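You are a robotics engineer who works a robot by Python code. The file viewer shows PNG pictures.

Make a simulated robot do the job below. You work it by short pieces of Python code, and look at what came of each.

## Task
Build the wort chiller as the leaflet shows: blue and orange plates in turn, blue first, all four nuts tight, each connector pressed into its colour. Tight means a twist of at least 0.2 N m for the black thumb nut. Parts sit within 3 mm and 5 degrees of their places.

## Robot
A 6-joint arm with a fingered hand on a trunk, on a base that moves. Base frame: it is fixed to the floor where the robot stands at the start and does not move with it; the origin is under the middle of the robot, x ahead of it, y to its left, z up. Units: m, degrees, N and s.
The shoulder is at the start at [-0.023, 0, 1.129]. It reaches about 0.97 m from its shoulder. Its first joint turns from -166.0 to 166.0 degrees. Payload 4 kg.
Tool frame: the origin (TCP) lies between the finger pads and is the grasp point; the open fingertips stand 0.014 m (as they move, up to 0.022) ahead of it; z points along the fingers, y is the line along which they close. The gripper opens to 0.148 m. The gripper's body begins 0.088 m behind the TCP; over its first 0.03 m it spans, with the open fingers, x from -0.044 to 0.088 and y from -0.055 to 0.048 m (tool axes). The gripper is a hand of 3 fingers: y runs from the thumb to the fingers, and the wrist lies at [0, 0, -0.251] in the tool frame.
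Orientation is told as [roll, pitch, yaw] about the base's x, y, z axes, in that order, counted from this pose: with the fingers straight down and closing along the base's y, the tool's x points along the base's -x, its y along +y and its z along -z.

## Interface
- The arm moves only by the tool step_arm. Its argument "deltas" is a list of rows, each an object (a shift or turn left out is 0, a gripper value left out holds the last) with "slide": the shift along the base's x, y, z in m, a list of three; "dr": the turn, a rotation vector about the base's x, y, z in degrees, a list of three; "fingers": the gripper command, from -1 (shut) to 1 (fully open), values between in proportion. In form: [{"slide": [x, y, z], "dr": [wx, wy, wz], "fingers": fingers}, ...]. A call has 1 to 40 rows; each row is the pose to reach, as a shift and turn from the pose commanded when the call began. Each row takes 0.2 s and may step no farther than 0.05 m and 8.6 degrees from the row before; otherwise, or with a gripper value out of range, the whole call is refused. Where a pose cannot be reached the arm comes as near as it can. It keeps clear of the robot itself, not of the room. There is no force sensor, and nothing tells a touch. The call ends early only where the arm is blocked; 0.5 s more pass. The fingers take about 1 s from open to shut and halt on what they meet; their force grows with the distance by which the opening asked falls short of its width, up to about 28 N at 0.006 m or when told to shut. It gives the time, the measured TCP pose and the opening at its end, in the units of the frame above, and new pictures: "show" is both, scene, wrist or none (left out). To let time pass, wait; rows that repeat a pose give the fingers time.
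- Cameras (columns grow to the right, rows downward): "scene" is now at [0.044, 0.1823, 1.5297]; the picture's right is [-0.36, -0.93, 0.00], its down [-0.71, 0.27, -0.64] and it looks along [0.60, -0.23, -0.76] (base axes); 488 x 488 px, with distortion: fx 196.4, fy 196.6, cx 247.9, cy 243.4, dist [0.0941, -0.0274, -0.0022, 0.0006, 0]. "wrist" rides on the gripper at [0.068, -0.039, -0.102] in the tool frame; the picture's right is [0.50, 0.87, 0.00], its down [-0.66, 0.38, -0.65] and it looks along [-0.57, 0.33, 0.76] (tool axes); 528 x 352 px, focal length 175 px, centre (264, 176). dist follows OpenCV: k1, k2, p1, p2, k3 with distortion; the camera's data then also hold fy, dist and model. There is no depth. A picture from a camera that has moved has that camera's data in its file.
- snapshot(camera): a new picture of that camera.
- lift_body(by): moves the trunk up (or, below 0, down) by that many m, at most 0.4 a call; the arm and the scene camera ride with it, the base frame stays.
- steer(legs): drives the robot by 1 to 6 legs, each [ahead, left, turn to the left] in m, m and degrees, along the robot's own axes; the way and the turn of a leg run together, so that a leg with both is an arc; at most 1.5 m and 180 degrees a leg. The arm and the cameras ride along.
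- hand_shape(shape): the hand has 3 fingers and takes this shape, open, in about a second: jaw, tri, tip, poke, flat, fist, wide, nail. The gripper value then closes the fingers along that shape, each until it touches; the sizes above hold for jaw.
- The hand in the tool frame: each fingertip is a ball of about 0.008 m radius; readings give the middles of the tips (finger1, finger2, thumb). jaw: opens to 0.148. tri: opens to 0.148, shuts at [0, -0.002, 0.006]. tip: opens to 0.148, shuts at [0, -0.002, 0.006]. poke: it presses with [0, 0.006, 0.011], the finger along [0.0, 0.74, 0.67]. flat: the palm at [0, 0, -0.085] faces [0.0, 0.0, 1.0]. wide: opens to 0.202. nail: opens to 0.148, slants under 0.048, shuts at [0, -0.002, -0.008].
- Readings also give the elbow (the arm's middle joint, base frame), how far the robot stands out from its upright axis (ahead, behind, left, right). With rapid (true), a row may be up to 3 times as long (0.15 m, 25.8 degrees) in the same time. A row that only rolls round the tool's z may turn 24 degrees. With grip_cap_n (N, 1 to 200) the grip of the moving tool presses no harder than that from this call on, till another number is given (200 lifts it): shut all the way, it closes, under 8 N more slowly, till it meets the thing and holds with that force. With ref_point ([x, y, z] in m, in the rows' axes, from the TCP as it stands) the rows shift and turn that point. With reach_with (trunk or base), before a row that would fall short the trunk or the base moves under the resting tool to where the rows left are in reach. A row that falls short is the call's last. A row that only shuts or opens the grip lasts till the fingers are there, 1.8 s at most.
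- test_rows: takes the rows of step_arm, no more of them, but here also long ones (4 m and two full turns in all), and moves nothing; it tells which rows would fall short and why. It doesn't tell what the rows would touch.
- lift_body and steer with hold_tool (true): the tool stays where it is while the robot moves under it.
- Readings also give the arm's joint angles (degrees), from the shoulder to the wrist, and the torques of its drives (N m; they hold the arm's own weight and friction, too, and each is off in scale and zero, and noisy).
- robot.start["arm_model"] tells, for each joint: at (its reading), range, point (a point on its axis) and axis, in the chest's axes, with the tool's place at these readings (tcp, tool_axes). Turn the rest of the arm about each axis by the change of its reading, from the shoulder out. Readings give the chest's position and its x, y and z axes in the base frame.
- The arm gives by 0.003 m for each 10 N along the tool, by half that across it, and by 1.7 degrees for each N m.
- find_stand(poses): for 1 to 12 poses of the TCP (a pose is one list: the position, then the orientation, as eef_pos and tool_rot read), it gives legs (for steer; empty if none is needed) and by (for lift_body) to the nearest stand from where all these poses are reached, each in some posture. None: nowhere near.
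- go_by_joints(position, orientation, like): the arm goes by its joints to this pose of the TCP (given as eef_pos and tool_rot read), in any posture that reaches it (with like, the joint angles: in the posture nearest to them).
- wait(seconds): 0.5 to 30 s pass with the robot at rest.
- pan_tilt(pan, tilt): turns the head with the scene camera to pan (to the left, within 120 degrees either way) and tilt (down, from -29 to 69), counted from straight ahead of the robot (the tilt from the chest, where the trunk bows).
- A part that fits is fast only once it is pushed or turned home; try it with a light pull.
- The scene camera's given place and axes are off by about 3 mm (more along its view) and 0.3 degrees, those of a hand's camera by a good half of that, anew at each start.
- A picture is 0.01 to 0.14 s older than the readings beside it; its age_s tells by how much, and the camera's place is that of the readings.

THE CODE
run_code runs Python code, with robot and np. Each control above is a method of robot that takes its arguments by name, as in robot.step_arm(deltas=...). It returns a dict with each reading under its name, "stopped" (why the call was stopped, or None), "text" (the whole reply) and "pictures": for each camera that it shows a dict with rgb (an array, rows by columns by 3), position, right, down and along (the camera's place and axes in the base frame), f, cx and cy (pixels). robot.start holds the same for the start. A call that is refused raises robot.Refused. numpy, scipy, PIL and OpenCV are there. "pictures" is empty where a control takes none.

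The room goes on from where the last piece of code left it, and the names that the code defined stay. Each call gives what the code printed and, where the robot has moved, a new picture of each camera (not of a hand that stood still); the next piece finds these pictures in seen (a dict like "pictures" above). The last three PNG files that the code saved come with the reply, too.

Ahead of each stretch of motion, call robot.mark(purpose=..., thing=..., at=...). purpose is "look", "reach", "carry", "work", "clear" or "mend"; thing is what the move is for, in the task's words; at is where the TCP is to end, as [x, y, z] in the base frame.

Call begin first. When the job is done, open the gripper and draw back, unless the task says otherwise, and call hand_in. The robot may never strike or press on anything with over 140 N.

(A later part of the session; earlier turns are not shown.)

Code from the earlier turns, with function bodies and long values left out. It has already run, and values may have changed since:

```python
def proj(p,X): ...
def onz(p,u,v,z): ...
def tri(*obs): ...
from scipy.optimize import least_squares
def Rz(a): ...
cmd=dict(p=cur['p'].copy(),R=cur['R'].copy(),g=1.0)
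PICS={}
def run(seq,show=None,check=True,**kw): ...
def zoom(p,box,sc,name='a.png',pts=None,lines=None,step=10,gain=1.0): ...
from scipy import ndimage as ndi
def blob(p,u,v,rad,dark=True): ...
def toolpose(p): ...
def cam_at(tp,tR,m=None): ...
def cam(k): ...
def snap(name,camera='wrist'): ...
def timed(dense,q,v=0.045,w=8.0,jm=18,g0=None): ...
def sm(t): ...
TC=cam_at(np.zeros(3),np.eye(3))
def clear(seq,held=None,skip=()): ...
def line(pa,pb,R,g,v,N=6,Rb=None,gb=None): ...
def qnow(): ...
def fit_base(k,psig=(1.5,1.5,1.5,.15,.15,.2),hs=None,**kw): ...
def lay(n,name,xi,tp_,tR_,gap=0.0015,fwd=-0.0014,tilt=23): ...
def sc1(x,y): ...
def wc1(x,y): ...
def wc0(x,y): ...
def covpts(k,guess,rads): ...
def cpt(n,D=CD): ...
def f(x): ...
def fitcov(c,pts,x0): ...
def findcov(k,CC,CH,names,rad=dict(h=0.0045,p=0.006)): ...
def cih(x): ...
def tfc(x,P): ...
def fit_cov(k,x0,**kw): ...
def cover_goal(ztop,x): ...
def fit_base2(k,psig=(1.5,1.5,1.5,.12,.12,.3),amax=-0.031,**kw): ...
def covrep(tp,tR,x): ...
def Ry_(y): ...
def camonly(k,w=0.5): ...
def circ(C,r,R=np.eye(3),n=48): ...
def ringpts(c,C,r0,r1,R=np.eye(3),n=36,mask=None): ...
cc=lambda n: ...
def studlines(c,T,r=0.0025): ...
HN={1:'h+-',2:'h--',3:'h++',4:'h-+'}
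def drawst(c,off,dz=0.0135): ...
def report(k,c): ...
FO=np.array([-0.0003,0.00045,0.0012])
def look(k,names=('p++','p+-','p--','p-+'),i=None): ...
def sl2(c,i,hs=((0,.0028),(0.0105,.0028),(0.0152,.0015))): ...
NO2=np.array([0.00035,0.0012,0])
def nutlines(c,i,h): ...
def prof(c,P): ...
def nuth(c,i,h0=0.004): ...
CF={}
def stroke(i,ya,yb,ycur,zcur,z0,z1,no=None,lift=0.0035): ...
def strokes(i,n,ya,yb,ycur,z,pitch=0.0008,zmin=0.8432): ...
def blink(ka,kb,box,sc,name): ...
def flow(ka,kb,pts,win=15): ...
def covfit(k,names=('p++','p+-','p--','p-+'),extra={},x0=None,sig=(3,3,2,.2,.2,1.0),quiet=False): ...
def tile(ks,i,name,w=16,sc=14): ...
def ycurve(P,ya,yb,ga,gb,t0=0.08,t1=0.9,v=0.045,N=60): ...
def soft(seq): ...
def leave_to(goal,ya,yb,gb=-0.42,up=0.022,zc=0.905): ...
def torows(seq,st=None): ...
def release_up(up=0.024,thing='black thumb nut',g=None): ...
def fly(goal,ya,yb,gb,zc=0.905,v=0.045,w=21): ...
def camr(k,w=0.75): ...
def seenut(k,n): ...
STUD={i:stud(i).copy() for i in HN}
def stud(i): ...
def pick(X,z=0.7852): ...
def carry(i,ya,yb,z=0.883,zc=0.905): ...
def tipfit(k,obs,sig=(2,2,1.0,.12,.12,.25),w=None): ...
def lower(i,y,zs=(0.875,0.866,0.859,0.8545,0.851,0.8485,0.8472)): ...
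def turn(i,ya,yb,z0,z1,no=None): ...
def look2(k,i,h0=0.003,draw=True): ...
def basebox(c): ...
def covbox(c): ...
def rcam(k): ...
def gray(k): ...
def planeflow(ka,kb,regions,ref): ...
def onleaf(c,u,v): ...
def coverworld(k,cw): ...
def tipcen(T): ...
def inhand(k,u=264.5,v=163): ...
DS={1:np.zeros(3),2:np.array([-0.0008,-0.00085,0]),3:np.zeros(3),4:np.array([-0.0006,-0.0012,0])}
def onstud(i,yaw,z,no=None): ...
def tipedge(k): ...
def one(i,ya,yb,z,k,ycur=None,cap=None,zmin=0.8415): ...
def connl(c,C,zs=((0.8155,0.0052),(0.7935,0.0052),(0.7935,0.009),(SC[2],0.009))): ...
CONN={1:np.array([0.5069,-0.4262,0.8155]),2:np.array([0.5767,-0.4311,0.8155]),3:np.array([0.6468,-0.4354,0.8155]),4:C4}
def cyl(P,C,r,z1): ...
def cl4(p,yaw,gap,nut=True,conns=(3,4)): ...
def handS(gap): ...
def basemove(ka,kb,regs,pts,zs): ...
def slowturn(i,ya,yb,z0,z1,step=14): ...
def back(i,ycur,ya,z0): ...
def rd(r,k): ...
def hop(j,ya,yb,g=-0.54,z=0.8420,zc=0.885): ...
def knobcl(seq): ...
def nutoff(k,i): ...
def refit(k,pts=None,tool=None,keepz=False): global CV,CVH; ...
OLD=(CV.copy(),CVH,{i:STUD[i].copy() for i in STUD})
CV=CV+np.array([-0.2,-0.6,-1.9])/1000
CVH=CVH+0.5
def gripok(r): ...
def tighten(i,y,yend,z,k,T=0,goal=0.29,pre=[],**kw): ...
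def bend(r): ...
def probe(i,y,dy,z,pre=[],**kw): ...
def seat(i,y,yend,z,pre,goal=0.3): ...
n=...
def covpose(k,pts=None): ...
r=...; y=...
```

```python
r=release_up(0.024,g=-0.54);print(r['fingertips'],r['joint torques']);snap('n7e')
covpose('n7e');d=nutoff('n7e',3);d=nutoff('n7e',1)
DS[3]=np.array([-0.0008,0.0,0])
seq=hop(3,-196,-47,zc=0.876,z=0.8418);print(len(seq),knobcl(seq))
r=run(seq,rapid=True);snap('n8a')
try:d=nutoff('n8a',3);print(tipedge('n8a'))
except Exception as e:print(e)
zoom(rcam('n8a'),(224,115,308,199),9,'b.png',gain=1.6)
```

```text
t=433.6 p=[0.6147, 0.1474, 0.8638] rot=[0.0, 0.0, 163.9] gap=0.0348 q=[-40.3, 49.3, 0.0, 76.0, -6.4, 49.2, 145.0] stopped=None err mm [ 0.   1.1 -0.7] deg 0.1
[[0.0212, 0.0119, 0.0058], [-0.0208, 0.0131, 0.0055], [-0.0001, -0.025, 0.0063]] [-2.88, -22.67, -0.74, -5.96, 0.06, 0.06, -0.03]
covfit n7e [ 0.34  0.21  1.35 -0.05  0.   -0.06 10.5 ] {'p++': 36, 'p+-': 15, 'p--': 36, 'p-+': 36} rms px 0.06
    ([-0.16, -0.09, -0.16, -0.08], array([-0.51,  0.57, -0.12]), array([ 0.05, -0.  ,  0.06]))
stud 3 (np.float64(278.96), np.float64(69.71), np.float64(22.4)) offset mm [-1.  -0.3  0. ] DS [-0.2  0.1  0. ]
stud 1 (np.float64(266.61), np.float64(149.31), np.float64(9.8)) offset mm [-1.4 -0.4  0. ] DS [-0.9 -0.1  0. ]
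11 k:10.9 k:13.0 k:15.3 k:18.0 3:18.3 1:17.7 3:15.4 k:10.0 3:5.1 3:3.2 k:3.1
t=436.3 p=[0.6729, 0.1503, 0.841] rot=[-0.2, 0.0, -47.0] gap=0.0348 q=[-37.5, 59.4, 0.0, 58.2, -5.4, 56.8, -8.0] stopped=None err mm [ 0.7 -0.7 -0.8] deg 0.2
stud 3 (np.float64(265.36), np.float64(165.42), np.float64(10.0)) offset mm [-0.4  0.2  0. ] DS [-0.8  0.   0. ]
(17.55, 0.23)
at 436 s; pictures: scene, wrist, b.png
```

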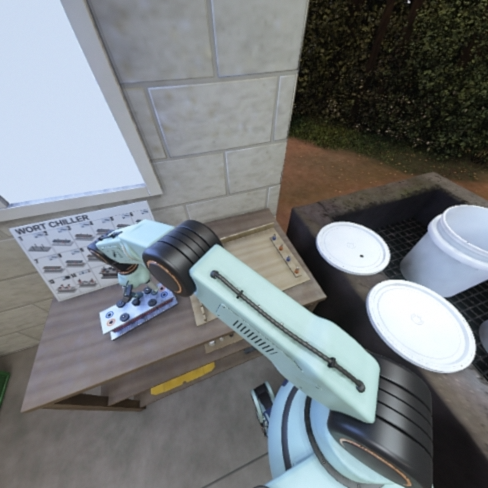

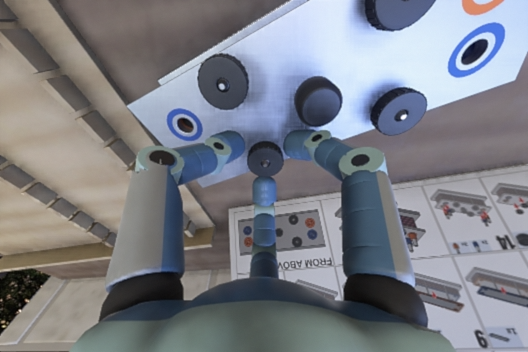

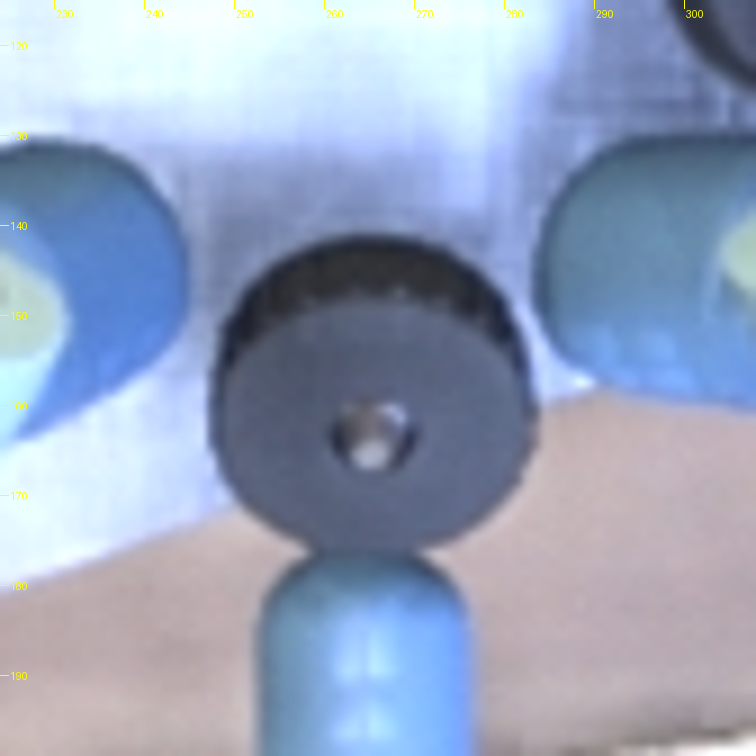

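```python
robot.mark(purpose='work',thing='black thumb nut',at=[float(x) for x in cmd['p']])
y=-47;pre=[(*onstud(3,-47,0.8415,NO2),-1.0)];T=0;b=0
while y>-215:
    dy=28 if (T<0.16 and b<10) else 10
    y,T,r=probe(3,y,dy,0.8406,pre=pre);pre=[];b=np.mean(bend(r)[:2])
    if T>=0.33 or b>25 or np.linalg.norm(tipcen(r['fingertips']))>0.005:break
snap('n8b');print(tipedge('n8b'));zoom(rcam('n8b'),(234,125,298,189),12,'a.png',gain=1.6)
```

```text
t=438.6 p=[0.6733, 0.1499, 0.8402] rot=[-0.2, 0.1, -74.1] gap=0.0228 q=[-37.4, 59.6, 0.0, 58.2, -5.1, 56.8, 18.9] stopped=None err mm [ 1.6 -1.5 -0.4] deg 0.93
  yaw -75 [[0.019, 0.0057, 0.0042], [-0.0086, 0.0147, 0.004], [0.0003, -0.0158, 0.0054]] bend [13, 30, -1] [-5.12, -25.92, -0.57, -8.45, 1.07, -0.53, 0.23] twist 0.3
t=439.5 p=[0.6655, 0.1599, 0.8385] rot=[-0.4, 0.2, -84.4] gap=0.0192 q=[-37.9, 59.4, 0.0, 58.7, -4.9, 56.2, 29.7] stopped=None err mm [-6.1  8.3 -2.1] deg 0.75
  yaw -85 [[0.0051, 0.0104, 0.0025], [-0.0078, -0.0144, -0.0059], [-0.0001, -0.0083, 0.0013]] bend [-34, 268, 1] [9.65, -29.15, -0.62, -9.46, -3.46, -0.23, 0.08] twist 0.15
(10.88, 8.77)
at 440 s; pictures: scene, wrist, a.png
```

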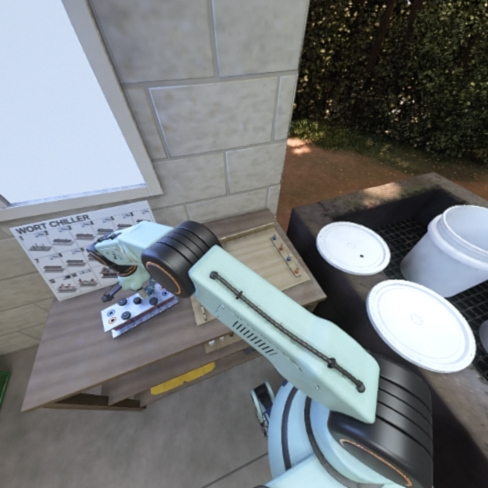

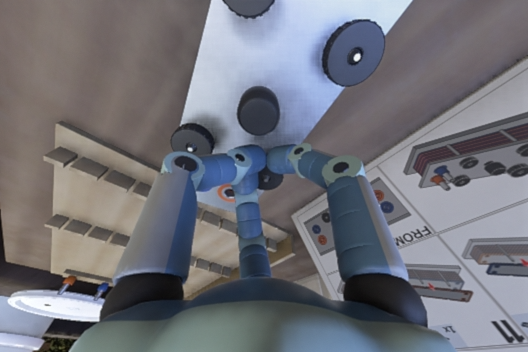

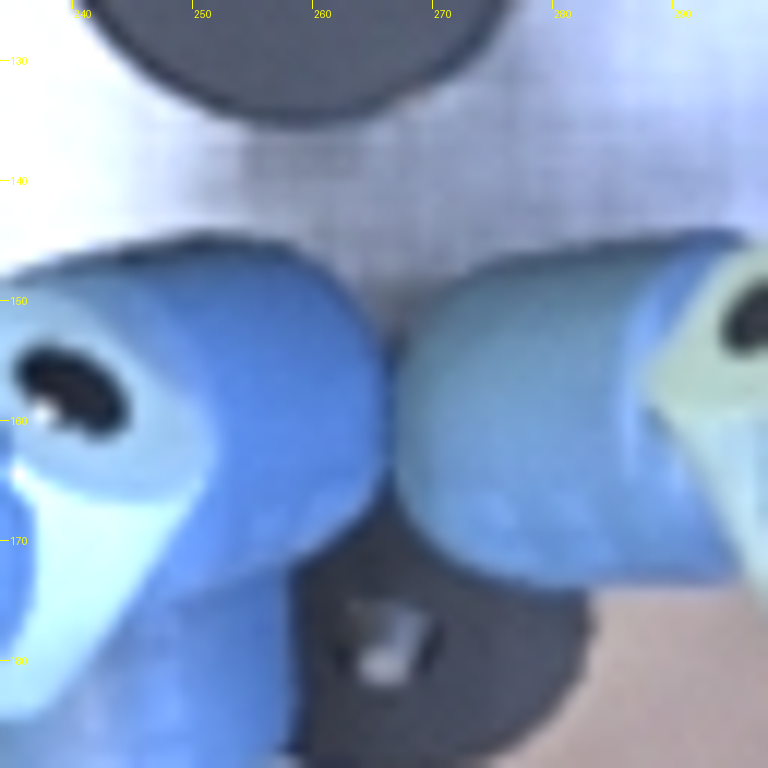

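```python
p0=cmd['p'].copy();R=cmd['R'];off=np.array([-0.003,0.004,0])
robot.mark(purpose='mend',thing='black thumb nut',at=[float(x) for x in p0+off+[0,0,0.030]])
r=run([(p0+off+[0,0,0.008],R,-0.85),(p0+off+[0,0,0.019],R,-0.7),(p0+off+[0,0,0.030],R,-0.54),(p0+off+[0,0,0.030],R,-0.54)],check=False);print(r['fingertips'],r['joint torques'])
snap('n8c');c=rcam('n8c');L=covbox(c)+[proj(c,circ(stud(i)+[0,0,0.0135],0.0015)) for i in HN]
zoom(c,(130,0,430,240),4,'a.png',lines=L,step=20,gain=1.2)
```

```text
t=441.1 p=[0.6694, 0.1557, 0.87] rot=[0.0, 0.2, -85.0] gap=0.0341 q=[-38.2, 56.4, 0.0, 59.4, -5.1, 58.4, 30.4] stopped=None err mm [ 0.8  0.1 -0.6] deg 0.2
[[0.0216, 0.0132, 0.0062], [-0.0221, 0.0103, 0.0066], [0.0001, -0.0242, 0.0047]] [-2.78, -23.87, -0.57, -6.81, 0.1, 0.13, -0.11]
at 441 s; pictures: scene, wrist, a.png
```

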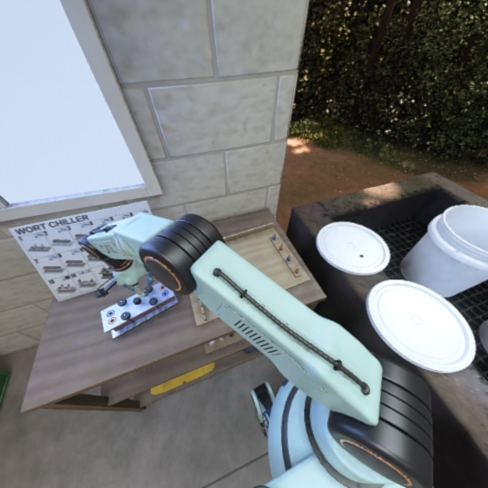

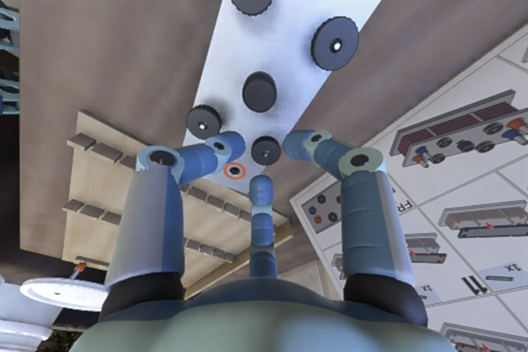

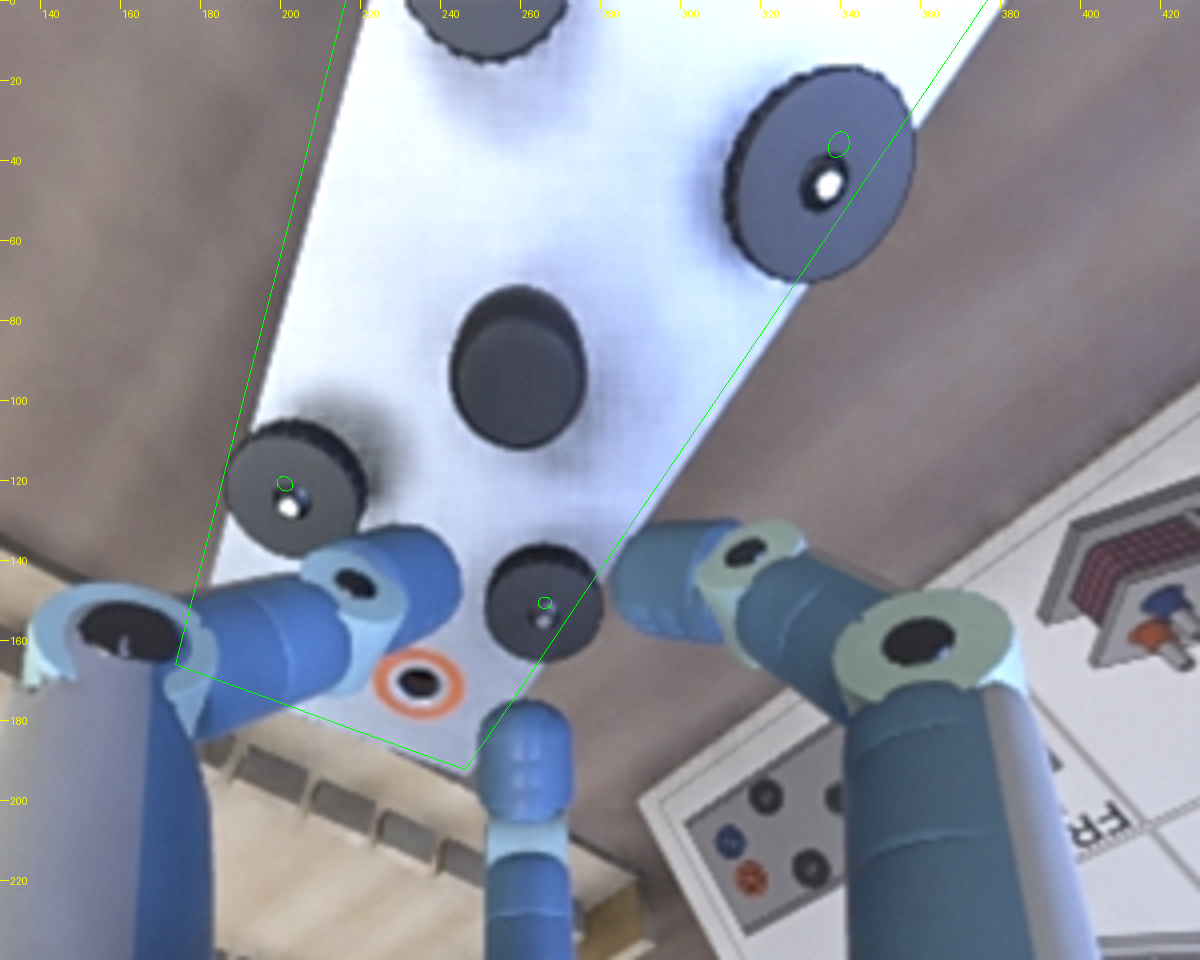

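```python
c=rcam('n8c')
obs={1:blob(c,202.3,126.8,3,dark=False)[:2],4:blob(c,337,46,4,dark=False)[:2],3:(266.0,155.3)};print(obs)
def move2d(y):
    global CV,CVH
    F=lambda X:CV+np.r_[y[:2],0]/1000+Rz(y[2])@(X-CV)
    for i in STUD:STUD[i]=F(STUD[i])
    CV=F(CV);CVH=CVH+y[2]
f=lambda y:(proj(c,np.array([CV+np.r_[y[:2],0]/1000+Rz(y[2])@(stud(i)+[0,0,0.0135]-CV) for i in obs]))-np.array(list(obs.values()))).ravel()
s=least_squares(f,np.zeros(3));print(s.x.round(2),s.fun.round(1));move2d(s.x)
print(CV,CVH,'total shift',((CV-OLD[0])*1000).round(1),round(CVH-OLD[1],1))
L=covbox(c)+[proj(c,circ(cc('p++'),0.0105))];zoom(c,(170,100,310,210),7,'a.png',lines=L,step=20,gain=1.2)
for n in('p++','p+-','p--','p-+'):
    P=cc(n);print(n,P.round(4),round(np.hypot(P[0]-0.111,P[1]+0.2045),3))
    for z in(0.853,0.895):
        t=robot.test_rows(deltas=torows([(np.r_[P[:2],z],Ry_(-60),-0.5)]));print('   ',z,t['text'][:150].replace('\n',' '))
c4=rcam('n7d');zoom(rcam('n6h'),(400,140,528,260),8,'b.png',gain=1.2)
```

```text
{1: (np.float64(202.18), np.float64(126.91)), 4: (np.float64(337.2), np.float64(46.32)), 3: (266.0, 155.3)}
[ 2.6  -4.14  0.03] [ 0.2 -0.1 -0.1  0.  -0.  -0. ]
[0.6412 0.1883 0.8267] -83.47158885840965 total shift [14.3 -7.  -1.7] -5.3
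p++ [0.6663 0.1018 0.8267] 0.634
    0.853 every row is in reach fingertips at the last pose, as now bent (base frame): [[0.668, 0.126, 0.847], [0.687, 0.087, 0.847], [0.646, 0.089, 0.848]]
    0.895 every row is in reach fingertips at the last pose, as now bent (base frame): [[0.668, 0.126, 0.889], [0.687, 0.087, 0.889], [0.646, 0.089, 0.89]]
p+- [0.6363 0.0984 0.8267] 0.606
    0.853 every row is in reach fingertips at the last pose, as now bent (base frame): [[0.638, 0.123, 0.847], [0.657, 0.084, 0.847], [0.616, 0.086, 0.848]]
    0.895 every row is in reach fingertips at the last pose, as now bent (base frame): [[0.638, 0.123, 0.889], [0.657, 0.084, 0.889], [0.616, 0.086, 0.89]]
p-- [0.6161 0.2747 0.8267] 0.696
    0.853 every row is in reach fingertips at the last pose, as now bent (base frame): [[0.618, 0.299, 0.847], [0.637, 0.26, 0.847], [0.596, 0.262, 0.848]]
    0.895 every row is in reach fingertips at the last pose, as now bent (base frame): [[0.618, 0.299, 0.889], [0.637, 0.26, 0.889], [0.596, 0.262, 0.89]]
p-+ [0.6461 0.2782 0.8267] 0.721
    0.853 every row is in reach fingertips at the last pose, as now bent (base frame): [[0.648, 0.302, 0.847], [0.667, 0.264, 0.847], [0.626, 0.266, 0.848]]
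    0.895 every row is in reach fingertips at the last pose, as now bent (base frame): [[0.648, 0.302, 0.889], [0.667, 0.264, 0.889], [0.626, 0.266, 0.89]]
at 441 s; pictures: scene, wrist, a.png, b.png
```

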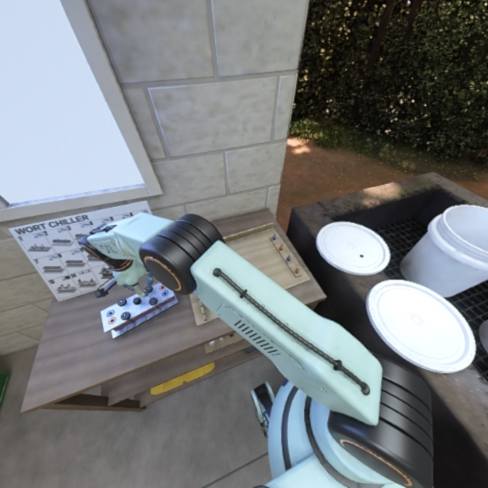

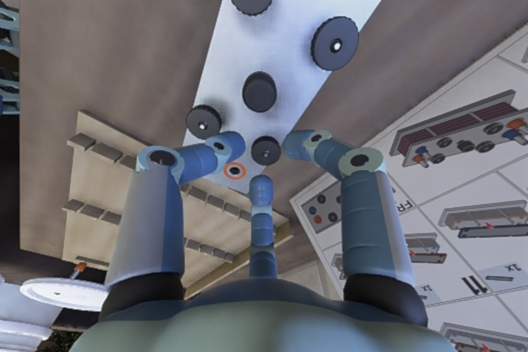

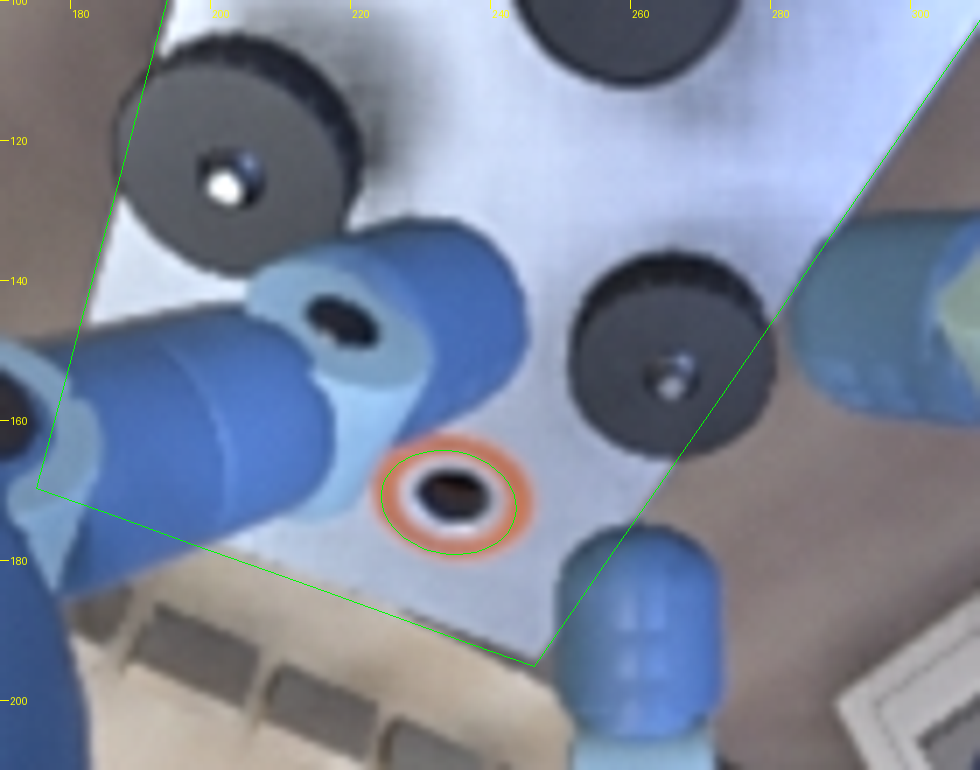

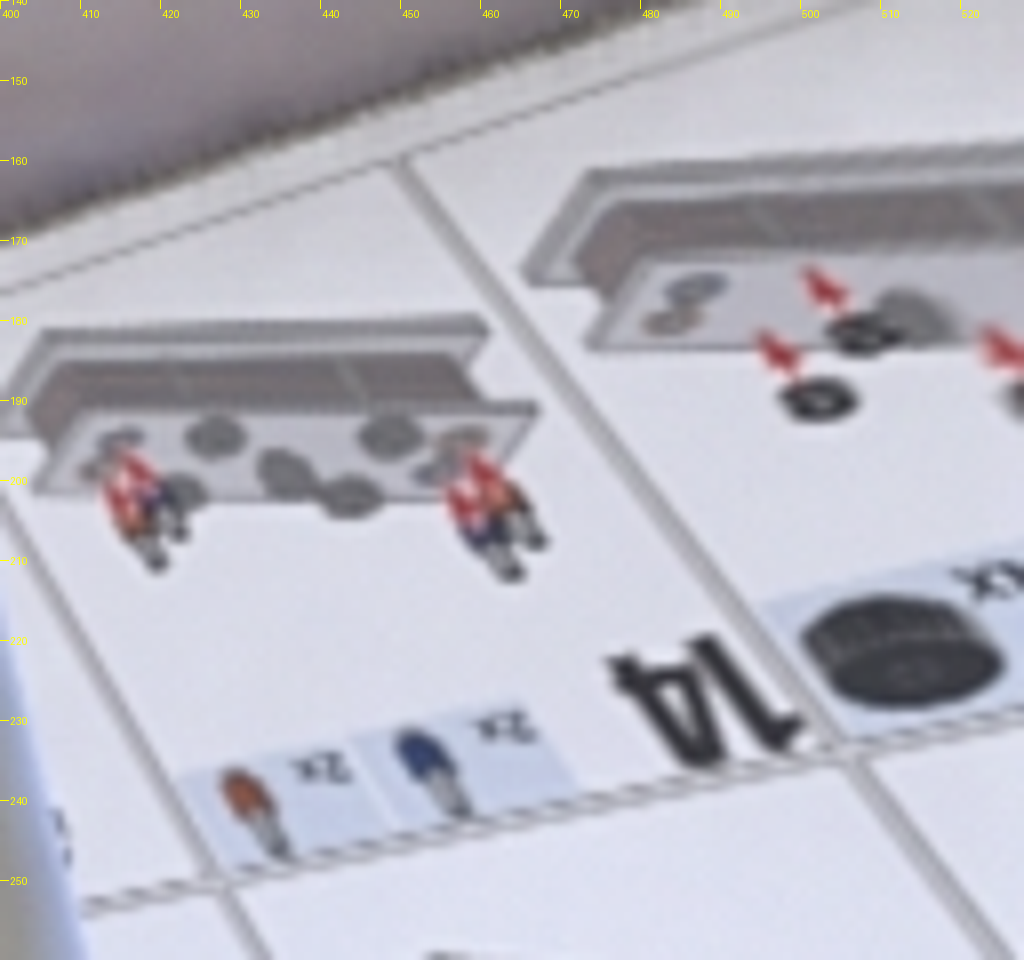

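```python
ca,cb,c2=camr('n4a'),camr('n4b'),cam('k2')
def tubetop(c,X,rad=None):
    u,v=proj(c,X)[0];rad=0.0045*174.7/((X-c['position'])@c['along'])
    g=ndi.gaussian_filter(c['rgb'].astype(float).max(2),0.7);x0,y0=int(u)-3,int(v)-3;s=g[y0:y0+7,x0:x0+7];j=np.unravel_index(np.argmin(s),s.shape)
    return blob(c,x0+j[1]+.5,y0+j[0]+.5,rad)
for j,cs in((4,(ca,cb,c2)),(3,(ca,cb,c2)),(2,(c2,)),(1,(c2,))):
    ob=[(c,*tubetop(c,CONN[j])[:2]) for c in cs];print(j,[o[1:] for o in ob],tri(*ob) if len(ob)>1 else onz(*ob[0],0.8155))
zoom(cb,(55,118,135,188),12,'a.png',gain=1.4,lines=connl(cb,CONN[3]))
```

```text
4 [(np.float64(214.52), np.float64(166.98)), (np.float64(201.55), np.float64(215.35)), (np.float64(196.04), np.float64(66.82))] (array([ 0.718 , -0.4407,  0.8171]), [0.0018, 0.0025, 0.0016])
3 [(np.float64(115.94), np.float64(128.38)), (np.float64(72.45), np.float64(170.49)), (np.float64(269.93), np.float64(60.42))] (array([ 0.6473, -0.4362,  0.8148]), [0.0006, 0.0005, 0.0005])
2 [(np.float64(347.11), np.float64(53.95))] [ 0.5769 -0.4313  0.8155]
1 [(np.float64(428.06), np.float64(47.05))] [ 0.5067 -0.4265  0.8155]
at 441 s; pictures: a.png
```

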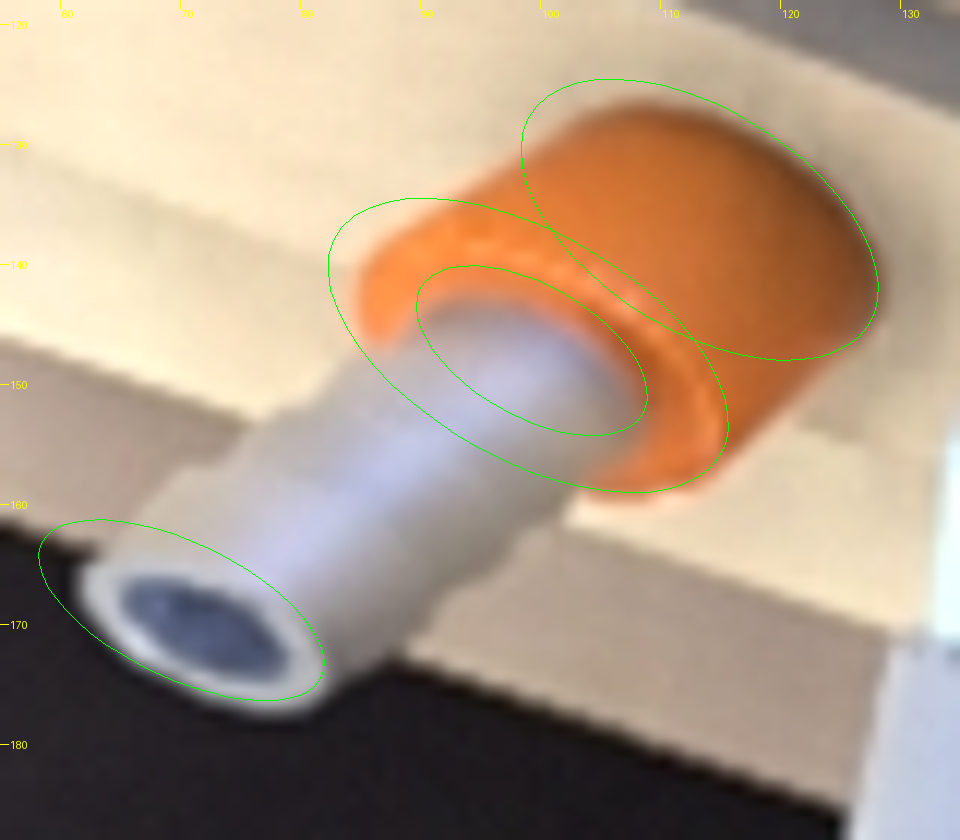

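```python
CONN[3]=np.array([0.6472,-0.4361,0.815]);CONN[4]=np.array([0.7175,-0.4406,0.815]);CONN[2]=np.array([0.5770,-0.4315,0.815]);CONN[1]=np.array([0.5068,-0.4268,0.815])
YC=-84;GC=-0.62;COL={1:'orange',2:'blue',3:'orange',4:'blue'}
def to_conn(j,ya,zc=0.905):
    robot.mark(purpose='reach',thing=COL[j]+' connector',at=[float(CONN[j][0]),float(CONN[j][1]),0.807])
    seq,Q=fly(np.r_[CONN[j][:2],0.840]+FO,ya,YC,GC,zc=zc,w=8);print(len(seq),Q[-1].round(1),clear(seq));print([(round(float(p[1]),3),round(float(p[2]),3)) for p,R,g in seq]);return seq
def seeconn(k,j):
    snap(k);c=camr(k);b=tubetop(c,CONN[j]);X=onz(c,*b[:2],0.815);print('conn',j,b,X.round(4),'was',CONN[j])
    zoom(c,(224,110,304,180),11,'a.png',lines=[proj(c,circ(np.r_[X[:2],z],r)) for z,r in((0.815,0.0045),(0.793,0.0083),(0.780,0.0083))],gain=1.4);return X
seq=to_conn(3,-85);r=run(seq);X=seeconn('c1a',3)
```

```text
16 [ 18.1  46.2  84.6   3.4  42.2 -31.8] stud:25 stud:49 stack:61 racks:85 racks:86 racks:87 racks:86 racks:85 racks:84 racks:97 table:105 conn:79 conn:44 conn:22 conn:13 conn:10
[(0.134, 0.879), (0.091, 0.886), (0.048, 0.89), (0.006, 0.892), (-0.038, 0.893), (-0.081, 0.894), (-0.124, 0.893), (-0.167, 0.892), (-0.21, 0.889), (-0.252, 0.886), (-0.295, 0.882), (-0.338, 0.876), (-0.38, 0.867), (-0.42, 0.853), (-0.432, 0.844), (-0.436, 0.841)]
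t=444.7 p=[0.6481, -0.4358, 0.8418] rot=[0.0, 0.1, -83.9] gap=0.0281 q=[18.1, 46.5, 0.0, 83.8, 3.5, 42.6, -31.9] stopped=None err mm [ 1.2 -0.2  0.6] deg 0.14
conn 3 (np.float64(264.62), np.float64(146.12), np.float64(29.1)) [ 0.6482 -0.4358  0.815 ] was [ 0.6472 -0.4361  0.815 ]
at 445 s; pictures: scene, wrist, a.png
```

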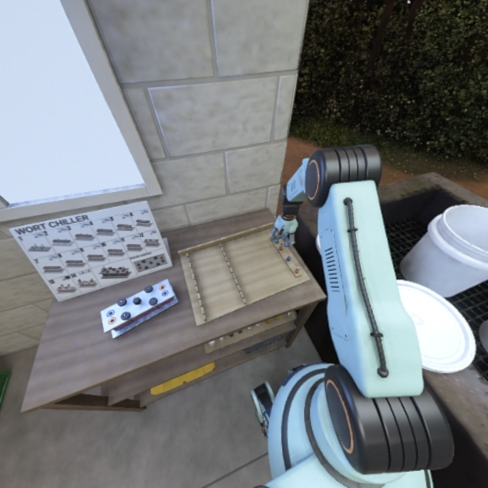

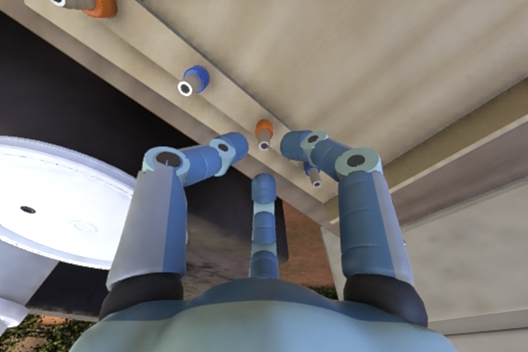

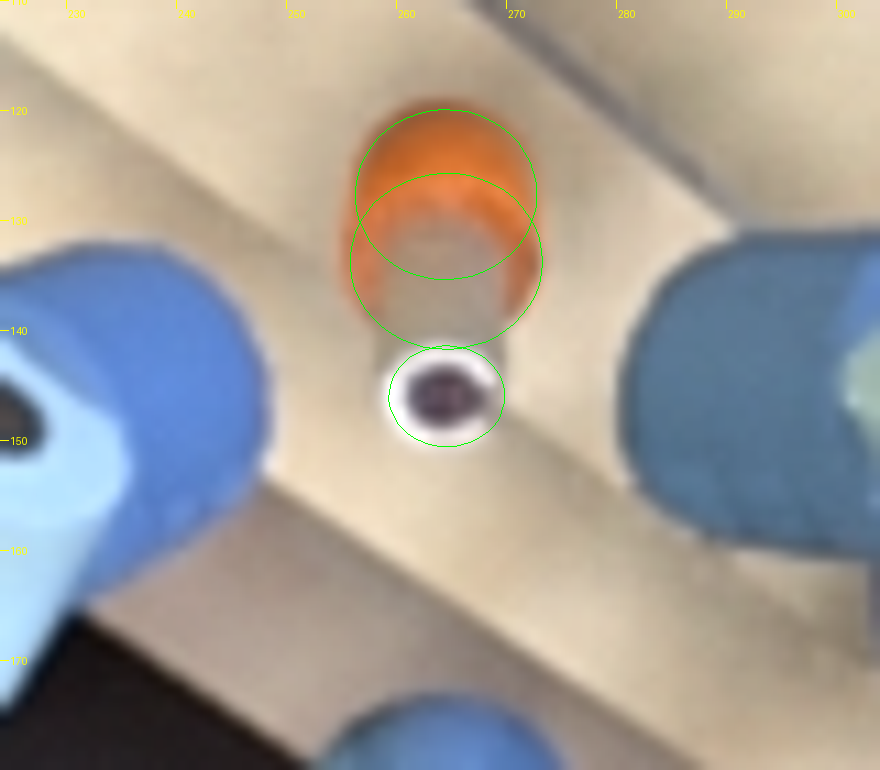

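```python
def pickconn(X,k,z=0.8068):
    p0=cmd['p'].copy();R=cmd['R'];pg=np.r_[X[:2],z]-R@np.array([0.0,0.0006,0])+FO
    seq=[(np.r_[(p0+(pg-p0)*min(1,2*t))[:2],(p0+(pg-p0)*t)[2]],R,g) for t,g in((0.28,-0.63),(0.6,-0.66),(0.86,-0.7),(1,-0.74))]+[(pg,R,-0.76),(pg,R,-1.0)]
    r=run(seq,grip_cap_n=16);print(r['fingertips'],(tipcen(r['fingertips'])*1000).round(1),r['joint torques']);snap(k);zoom(camr(k),(224,125,304,195),11,'a.png',gain=1.4);return r
r=pickconn(np.array([0.6478,-0.4360]),'c1b')
```

```text
t=447.3 p=[0.6485, -0.4363, 0.8072] rot=[0.1, 0.1, -83.9] gap=0.0059 q=[18.0, 50.1, 0.0, 83.0, 3.6, 39.7, -32.0] stopped=None err mm [ 1.6 -0.7 -0.8] deg 0.17
[[0.009, 0.0049, 0.0051], [-0.0089, 0.0042, 0.0061], [0.0006, -0.0093, 0.0048]] [0.2 0.5] [0.1, -22.44, -0.65, -5.14, 0.06, 0.12, -0.1]
at 447 s; pictures: scene, wrist, a.png
```

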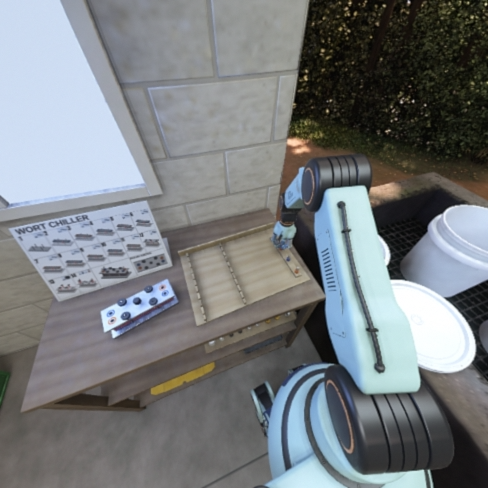

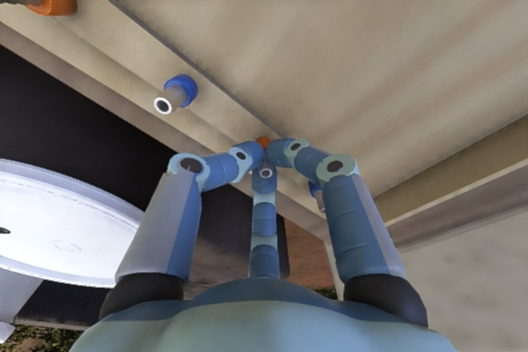

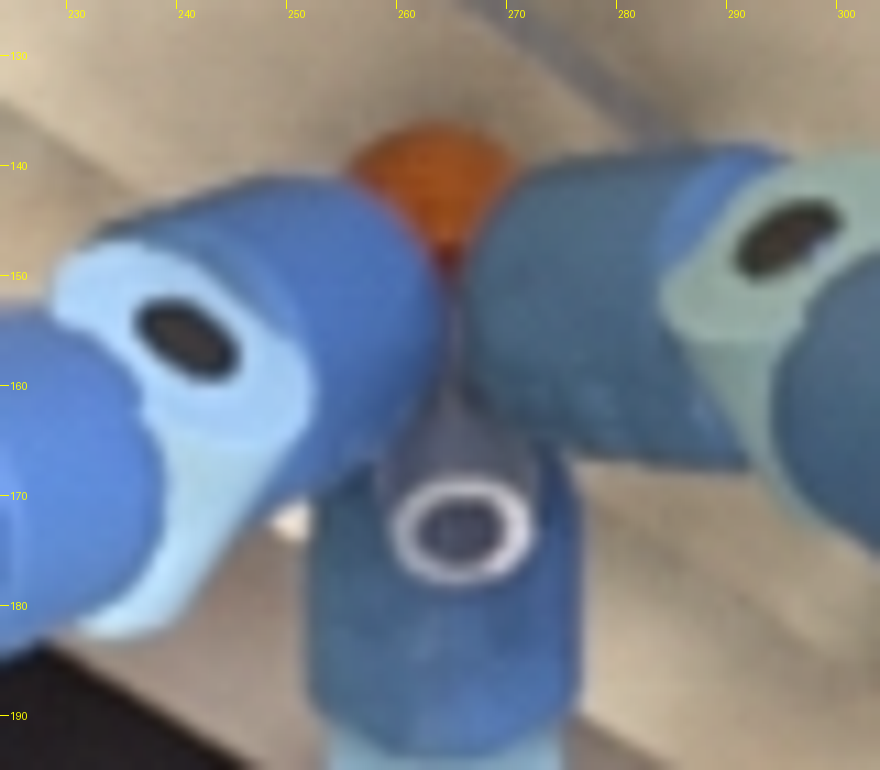

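```python
def carryconn(j,port,z=0.889,zc=0.905):
    p0=cmd['p'].copy();R=cmd['R'];goal=np.r_[cc(port)[:2],z];robot.mark(purpose='carry',thing=COL[j]+' connector',at=[float(goal[0]),float(goal[1]),0.853])
    p1=p0+[0,0,0.028];d=goal-p1;d[2]=0
    P=[p1,np.r_[(p1+0.02*d)[:2],zc-0.008],np.r_[(p1+0.7*d)[:2],zc+0.008],goal]
    dense=[(p0,R,-1,0.008)]+line(p0,p0+[0,0,0.014],R,-1,0.008)+line(p0+[0,0,0.014],p1,R,-1,0.016)+ycurve(P,YC,YC,-1,-1,v=0.043)
    seq,Q=timed(dense,qnow(),v=0.045,w=8,jm=18);seq=soft(seq)
    print(len(seq),Q[-1].round(1),[(round(float(p[1]),3),round(float(p[2]),3)) for p,R,g in seq]);return seq
seq=carryconn(3,'p++');r=run(seq);print(r['fingertips'],r['joint torques'])
snap('c1c');c=rcam('c1c');L=[proj(c,circ(cc(n),0.0105)) for n in('p++','p+-')]+[proj(c,circ(stud(i)+[0,0,0.0135],0.0015)) for i in HN]
zoom(c,(224,100,304,190),11,'a.png',gain=1.2,lines=L);zoom(c,(140,0,400,200),4,'b.png',lines=L,step=20)
```

```text
18 [-34.5  49.3  70.2  -5.1  54.5  25.9] [(-0.436, 0.812), (-0.436, 0.82), (-0.436, 0.833), (-0.411, 0.859), (-0.372, 0.873), (-0.331, 0.881), (-0.29, 0.888), (-0.249, 0.892), (-0.207, 0.896), (-0.166, 0.898), (-0.124, 0.899), (-0.083, 0.9), (-0.041, 0.899), (0.0, 0.898), (0.042, 0.895), (0.083, 0.891), (0.097, 0.89), (0.102, 0.889)]
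t=451.4 p=[0.6679, 0.1033, 0.8888] rot=[0.0, 0.0, -83.9] gap=0.005 q=[-34.4, 49.8, 0.0, 69.2, -5.2, 55.0, 25.8] stopped=None err mm [ 1.6  1.5 -0.2] deg 0.1
[[0.009, 0.0049, 0.0051], [-0.0089, 0.0042, 0.0061], [0.0006, -0.0093, 0.0048]] [-2.58, -23.91, -0.68, -6.24, 0.17, 0.04, -0.07]
at 451 s; pictures: scene, wrist, a.png, b.png
```

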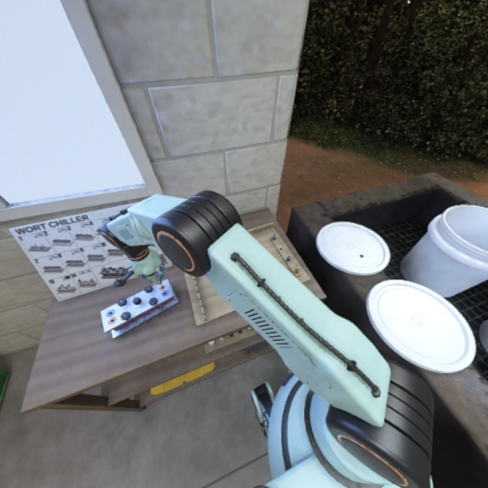

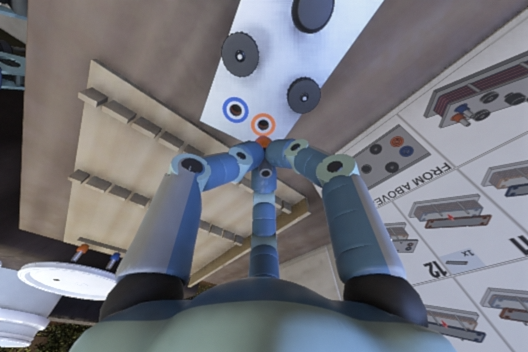

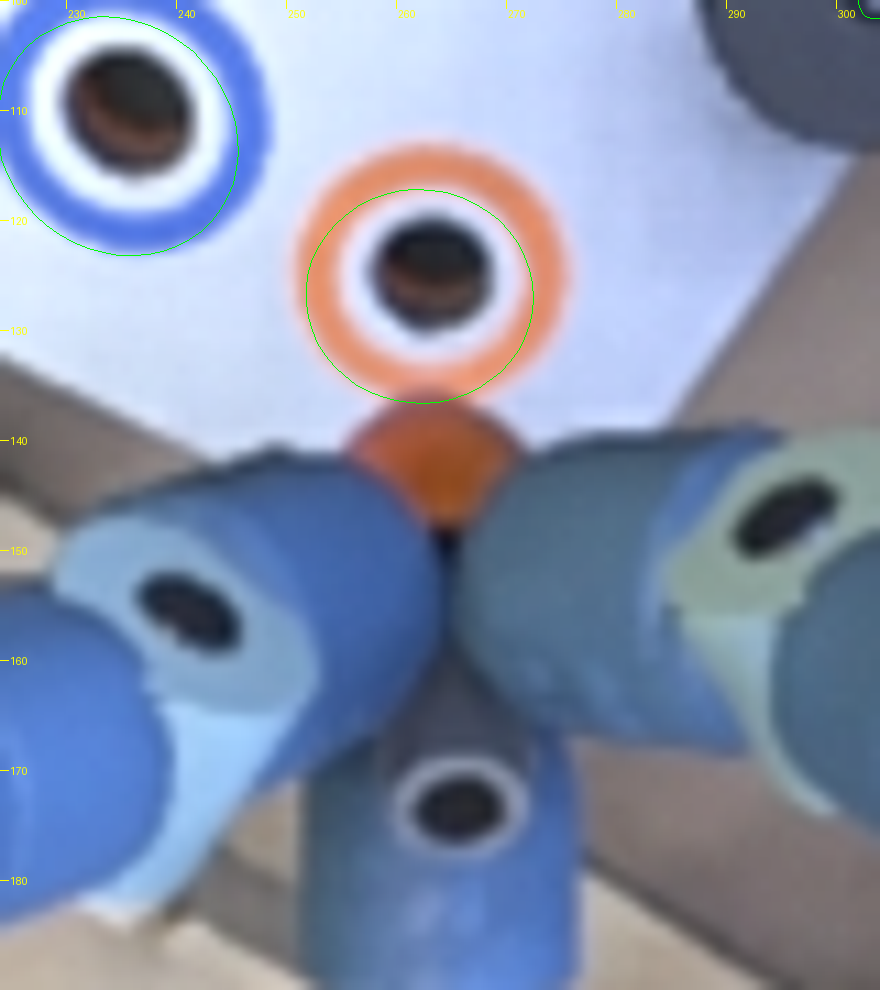

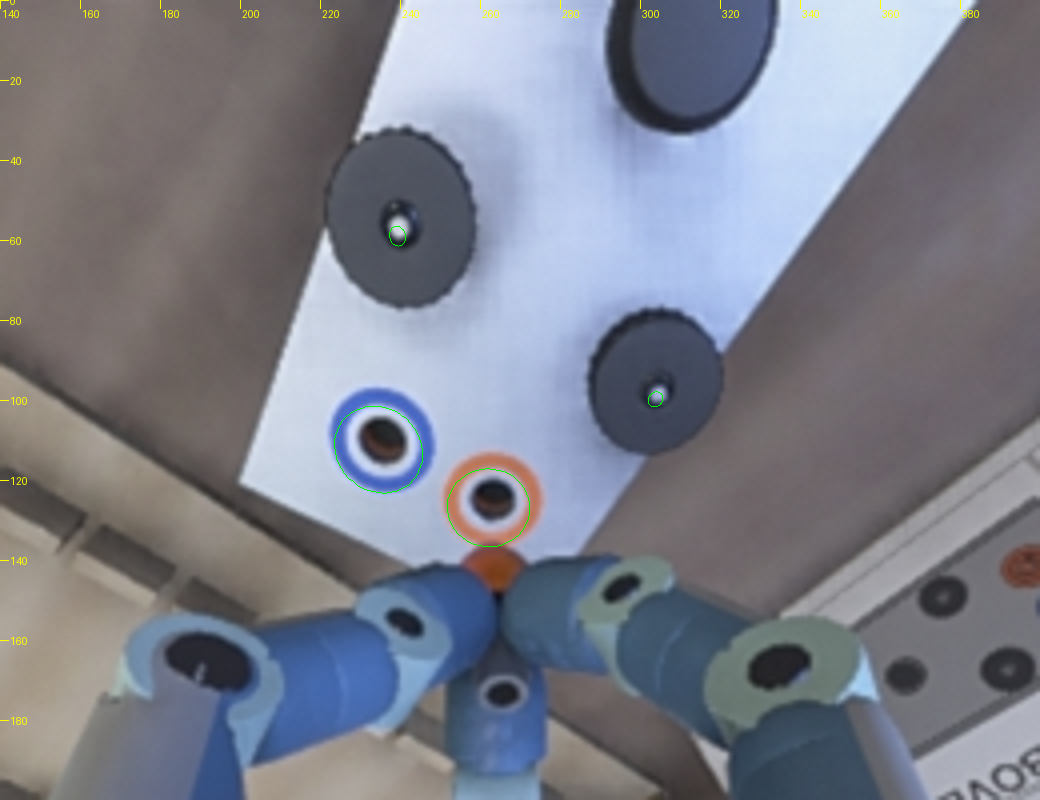

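```python
def collarpts(k,col):
    rgb=PICS[k]['rgb'].astype(float);return rgb
def connfit(k,bot,ztop=-0.008,top=None):
    """top: tube's hole; bot: (u centre, v of the near edge) of the collar's lower rim"""
    ct=dict(TC,rgb=PICS[k]['rgb']);b=top or blob(ct,265.5,173.3,5)[:2];T=onz(ct,*b,ztop)
    def f(y):
        uv=proj(ct,circ(np.r_[y/1000,ztop+0.035],0.0083,n=180));j=np.argmin(uv[:,1]);return [proj(ct,np.r_[y/1000,ztop+0.035])[0][0]-bot[0],uv[j,1]-bot[1]]
    B=np.r_[least_squares(f,[0,0.]).x/1000,ztop+0.035];ax=(B-T)/np.linalg.norm(B-T)
    print('top',np.round(b,1),(T*1000).round(2),'bottom',(B*1000).round(2),'lean',np.degrees(ax[:2]).round(1),'at grip',((T+ax*(0.0053-ztop))*1000).round(2),'tips',(tipcen(PICS[k]['tips'])*1000).round(2));return T,B,ax
T_,B_,ax=connfit('c1b',(263.6,135.9));T_,B_,ax=connfit('c1c',(263.4,136.3))
ct=dict(TC,rgb=PICS['c1c']['rgb'])
L=[proj(ct,circ(B_,0.0083))]+[proj(ct,circ(B_+ax*d,0.005)) for d in(0.006,0.010)]
zoom(ct,(250,128,278,150),36,'a.png',gain=1.3,lines=L,step=2)
ct=dict(TC,rgb=PICS['c1b']['rgb']);zoom(ct,(250,128,278,150),36,'b.png',gain=1.3,lines=L[:1],step=2)
c=rcam('c1c');CF['c1c']=cf=covfit('c1c',names=('p++','p+-'),sig=(4,4,1.5,.15,.15,.5),x0=np.r_[1,-2,1,0,0,0,10.5]);report('c1c',cf);print(cf['tp'],cc('p++'))
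```

```text
top [265.9 173.3] [-0.34  2.18 -8.  ] bottom [ 0.94 -0.57 27.  ] lean [ 2.1 -4.5] at grip [0.14 1.14 5.25] tips [0.21 0.52]
top [265.8 173.6] [-0.64  2.26 -8.  ] bottom [ 0.54 -0.54 27.  ] lean [ 1.9 -4.6] at grip [-0.19  1.2   5.25] tips [0.21 0.52]
covfit c1c [ 0.46 -1.52  1.37 -0.01  0.01  0.19 10.46] {'p++': 32, 'p+-': 36} rms px 0.03
c1c fit-cam [ 0.2 -1.   1.1] fit-eef [-0.2 -2.5  1.6] fit-cmd [ 1.4 -1.   1.4] rot [ -0.    -0.04 -83.81]
[0.6677 0.1008 0.8904] [0.6663 0.1018 0.8267]
at 451 s; pictures: a.png, b.png
```

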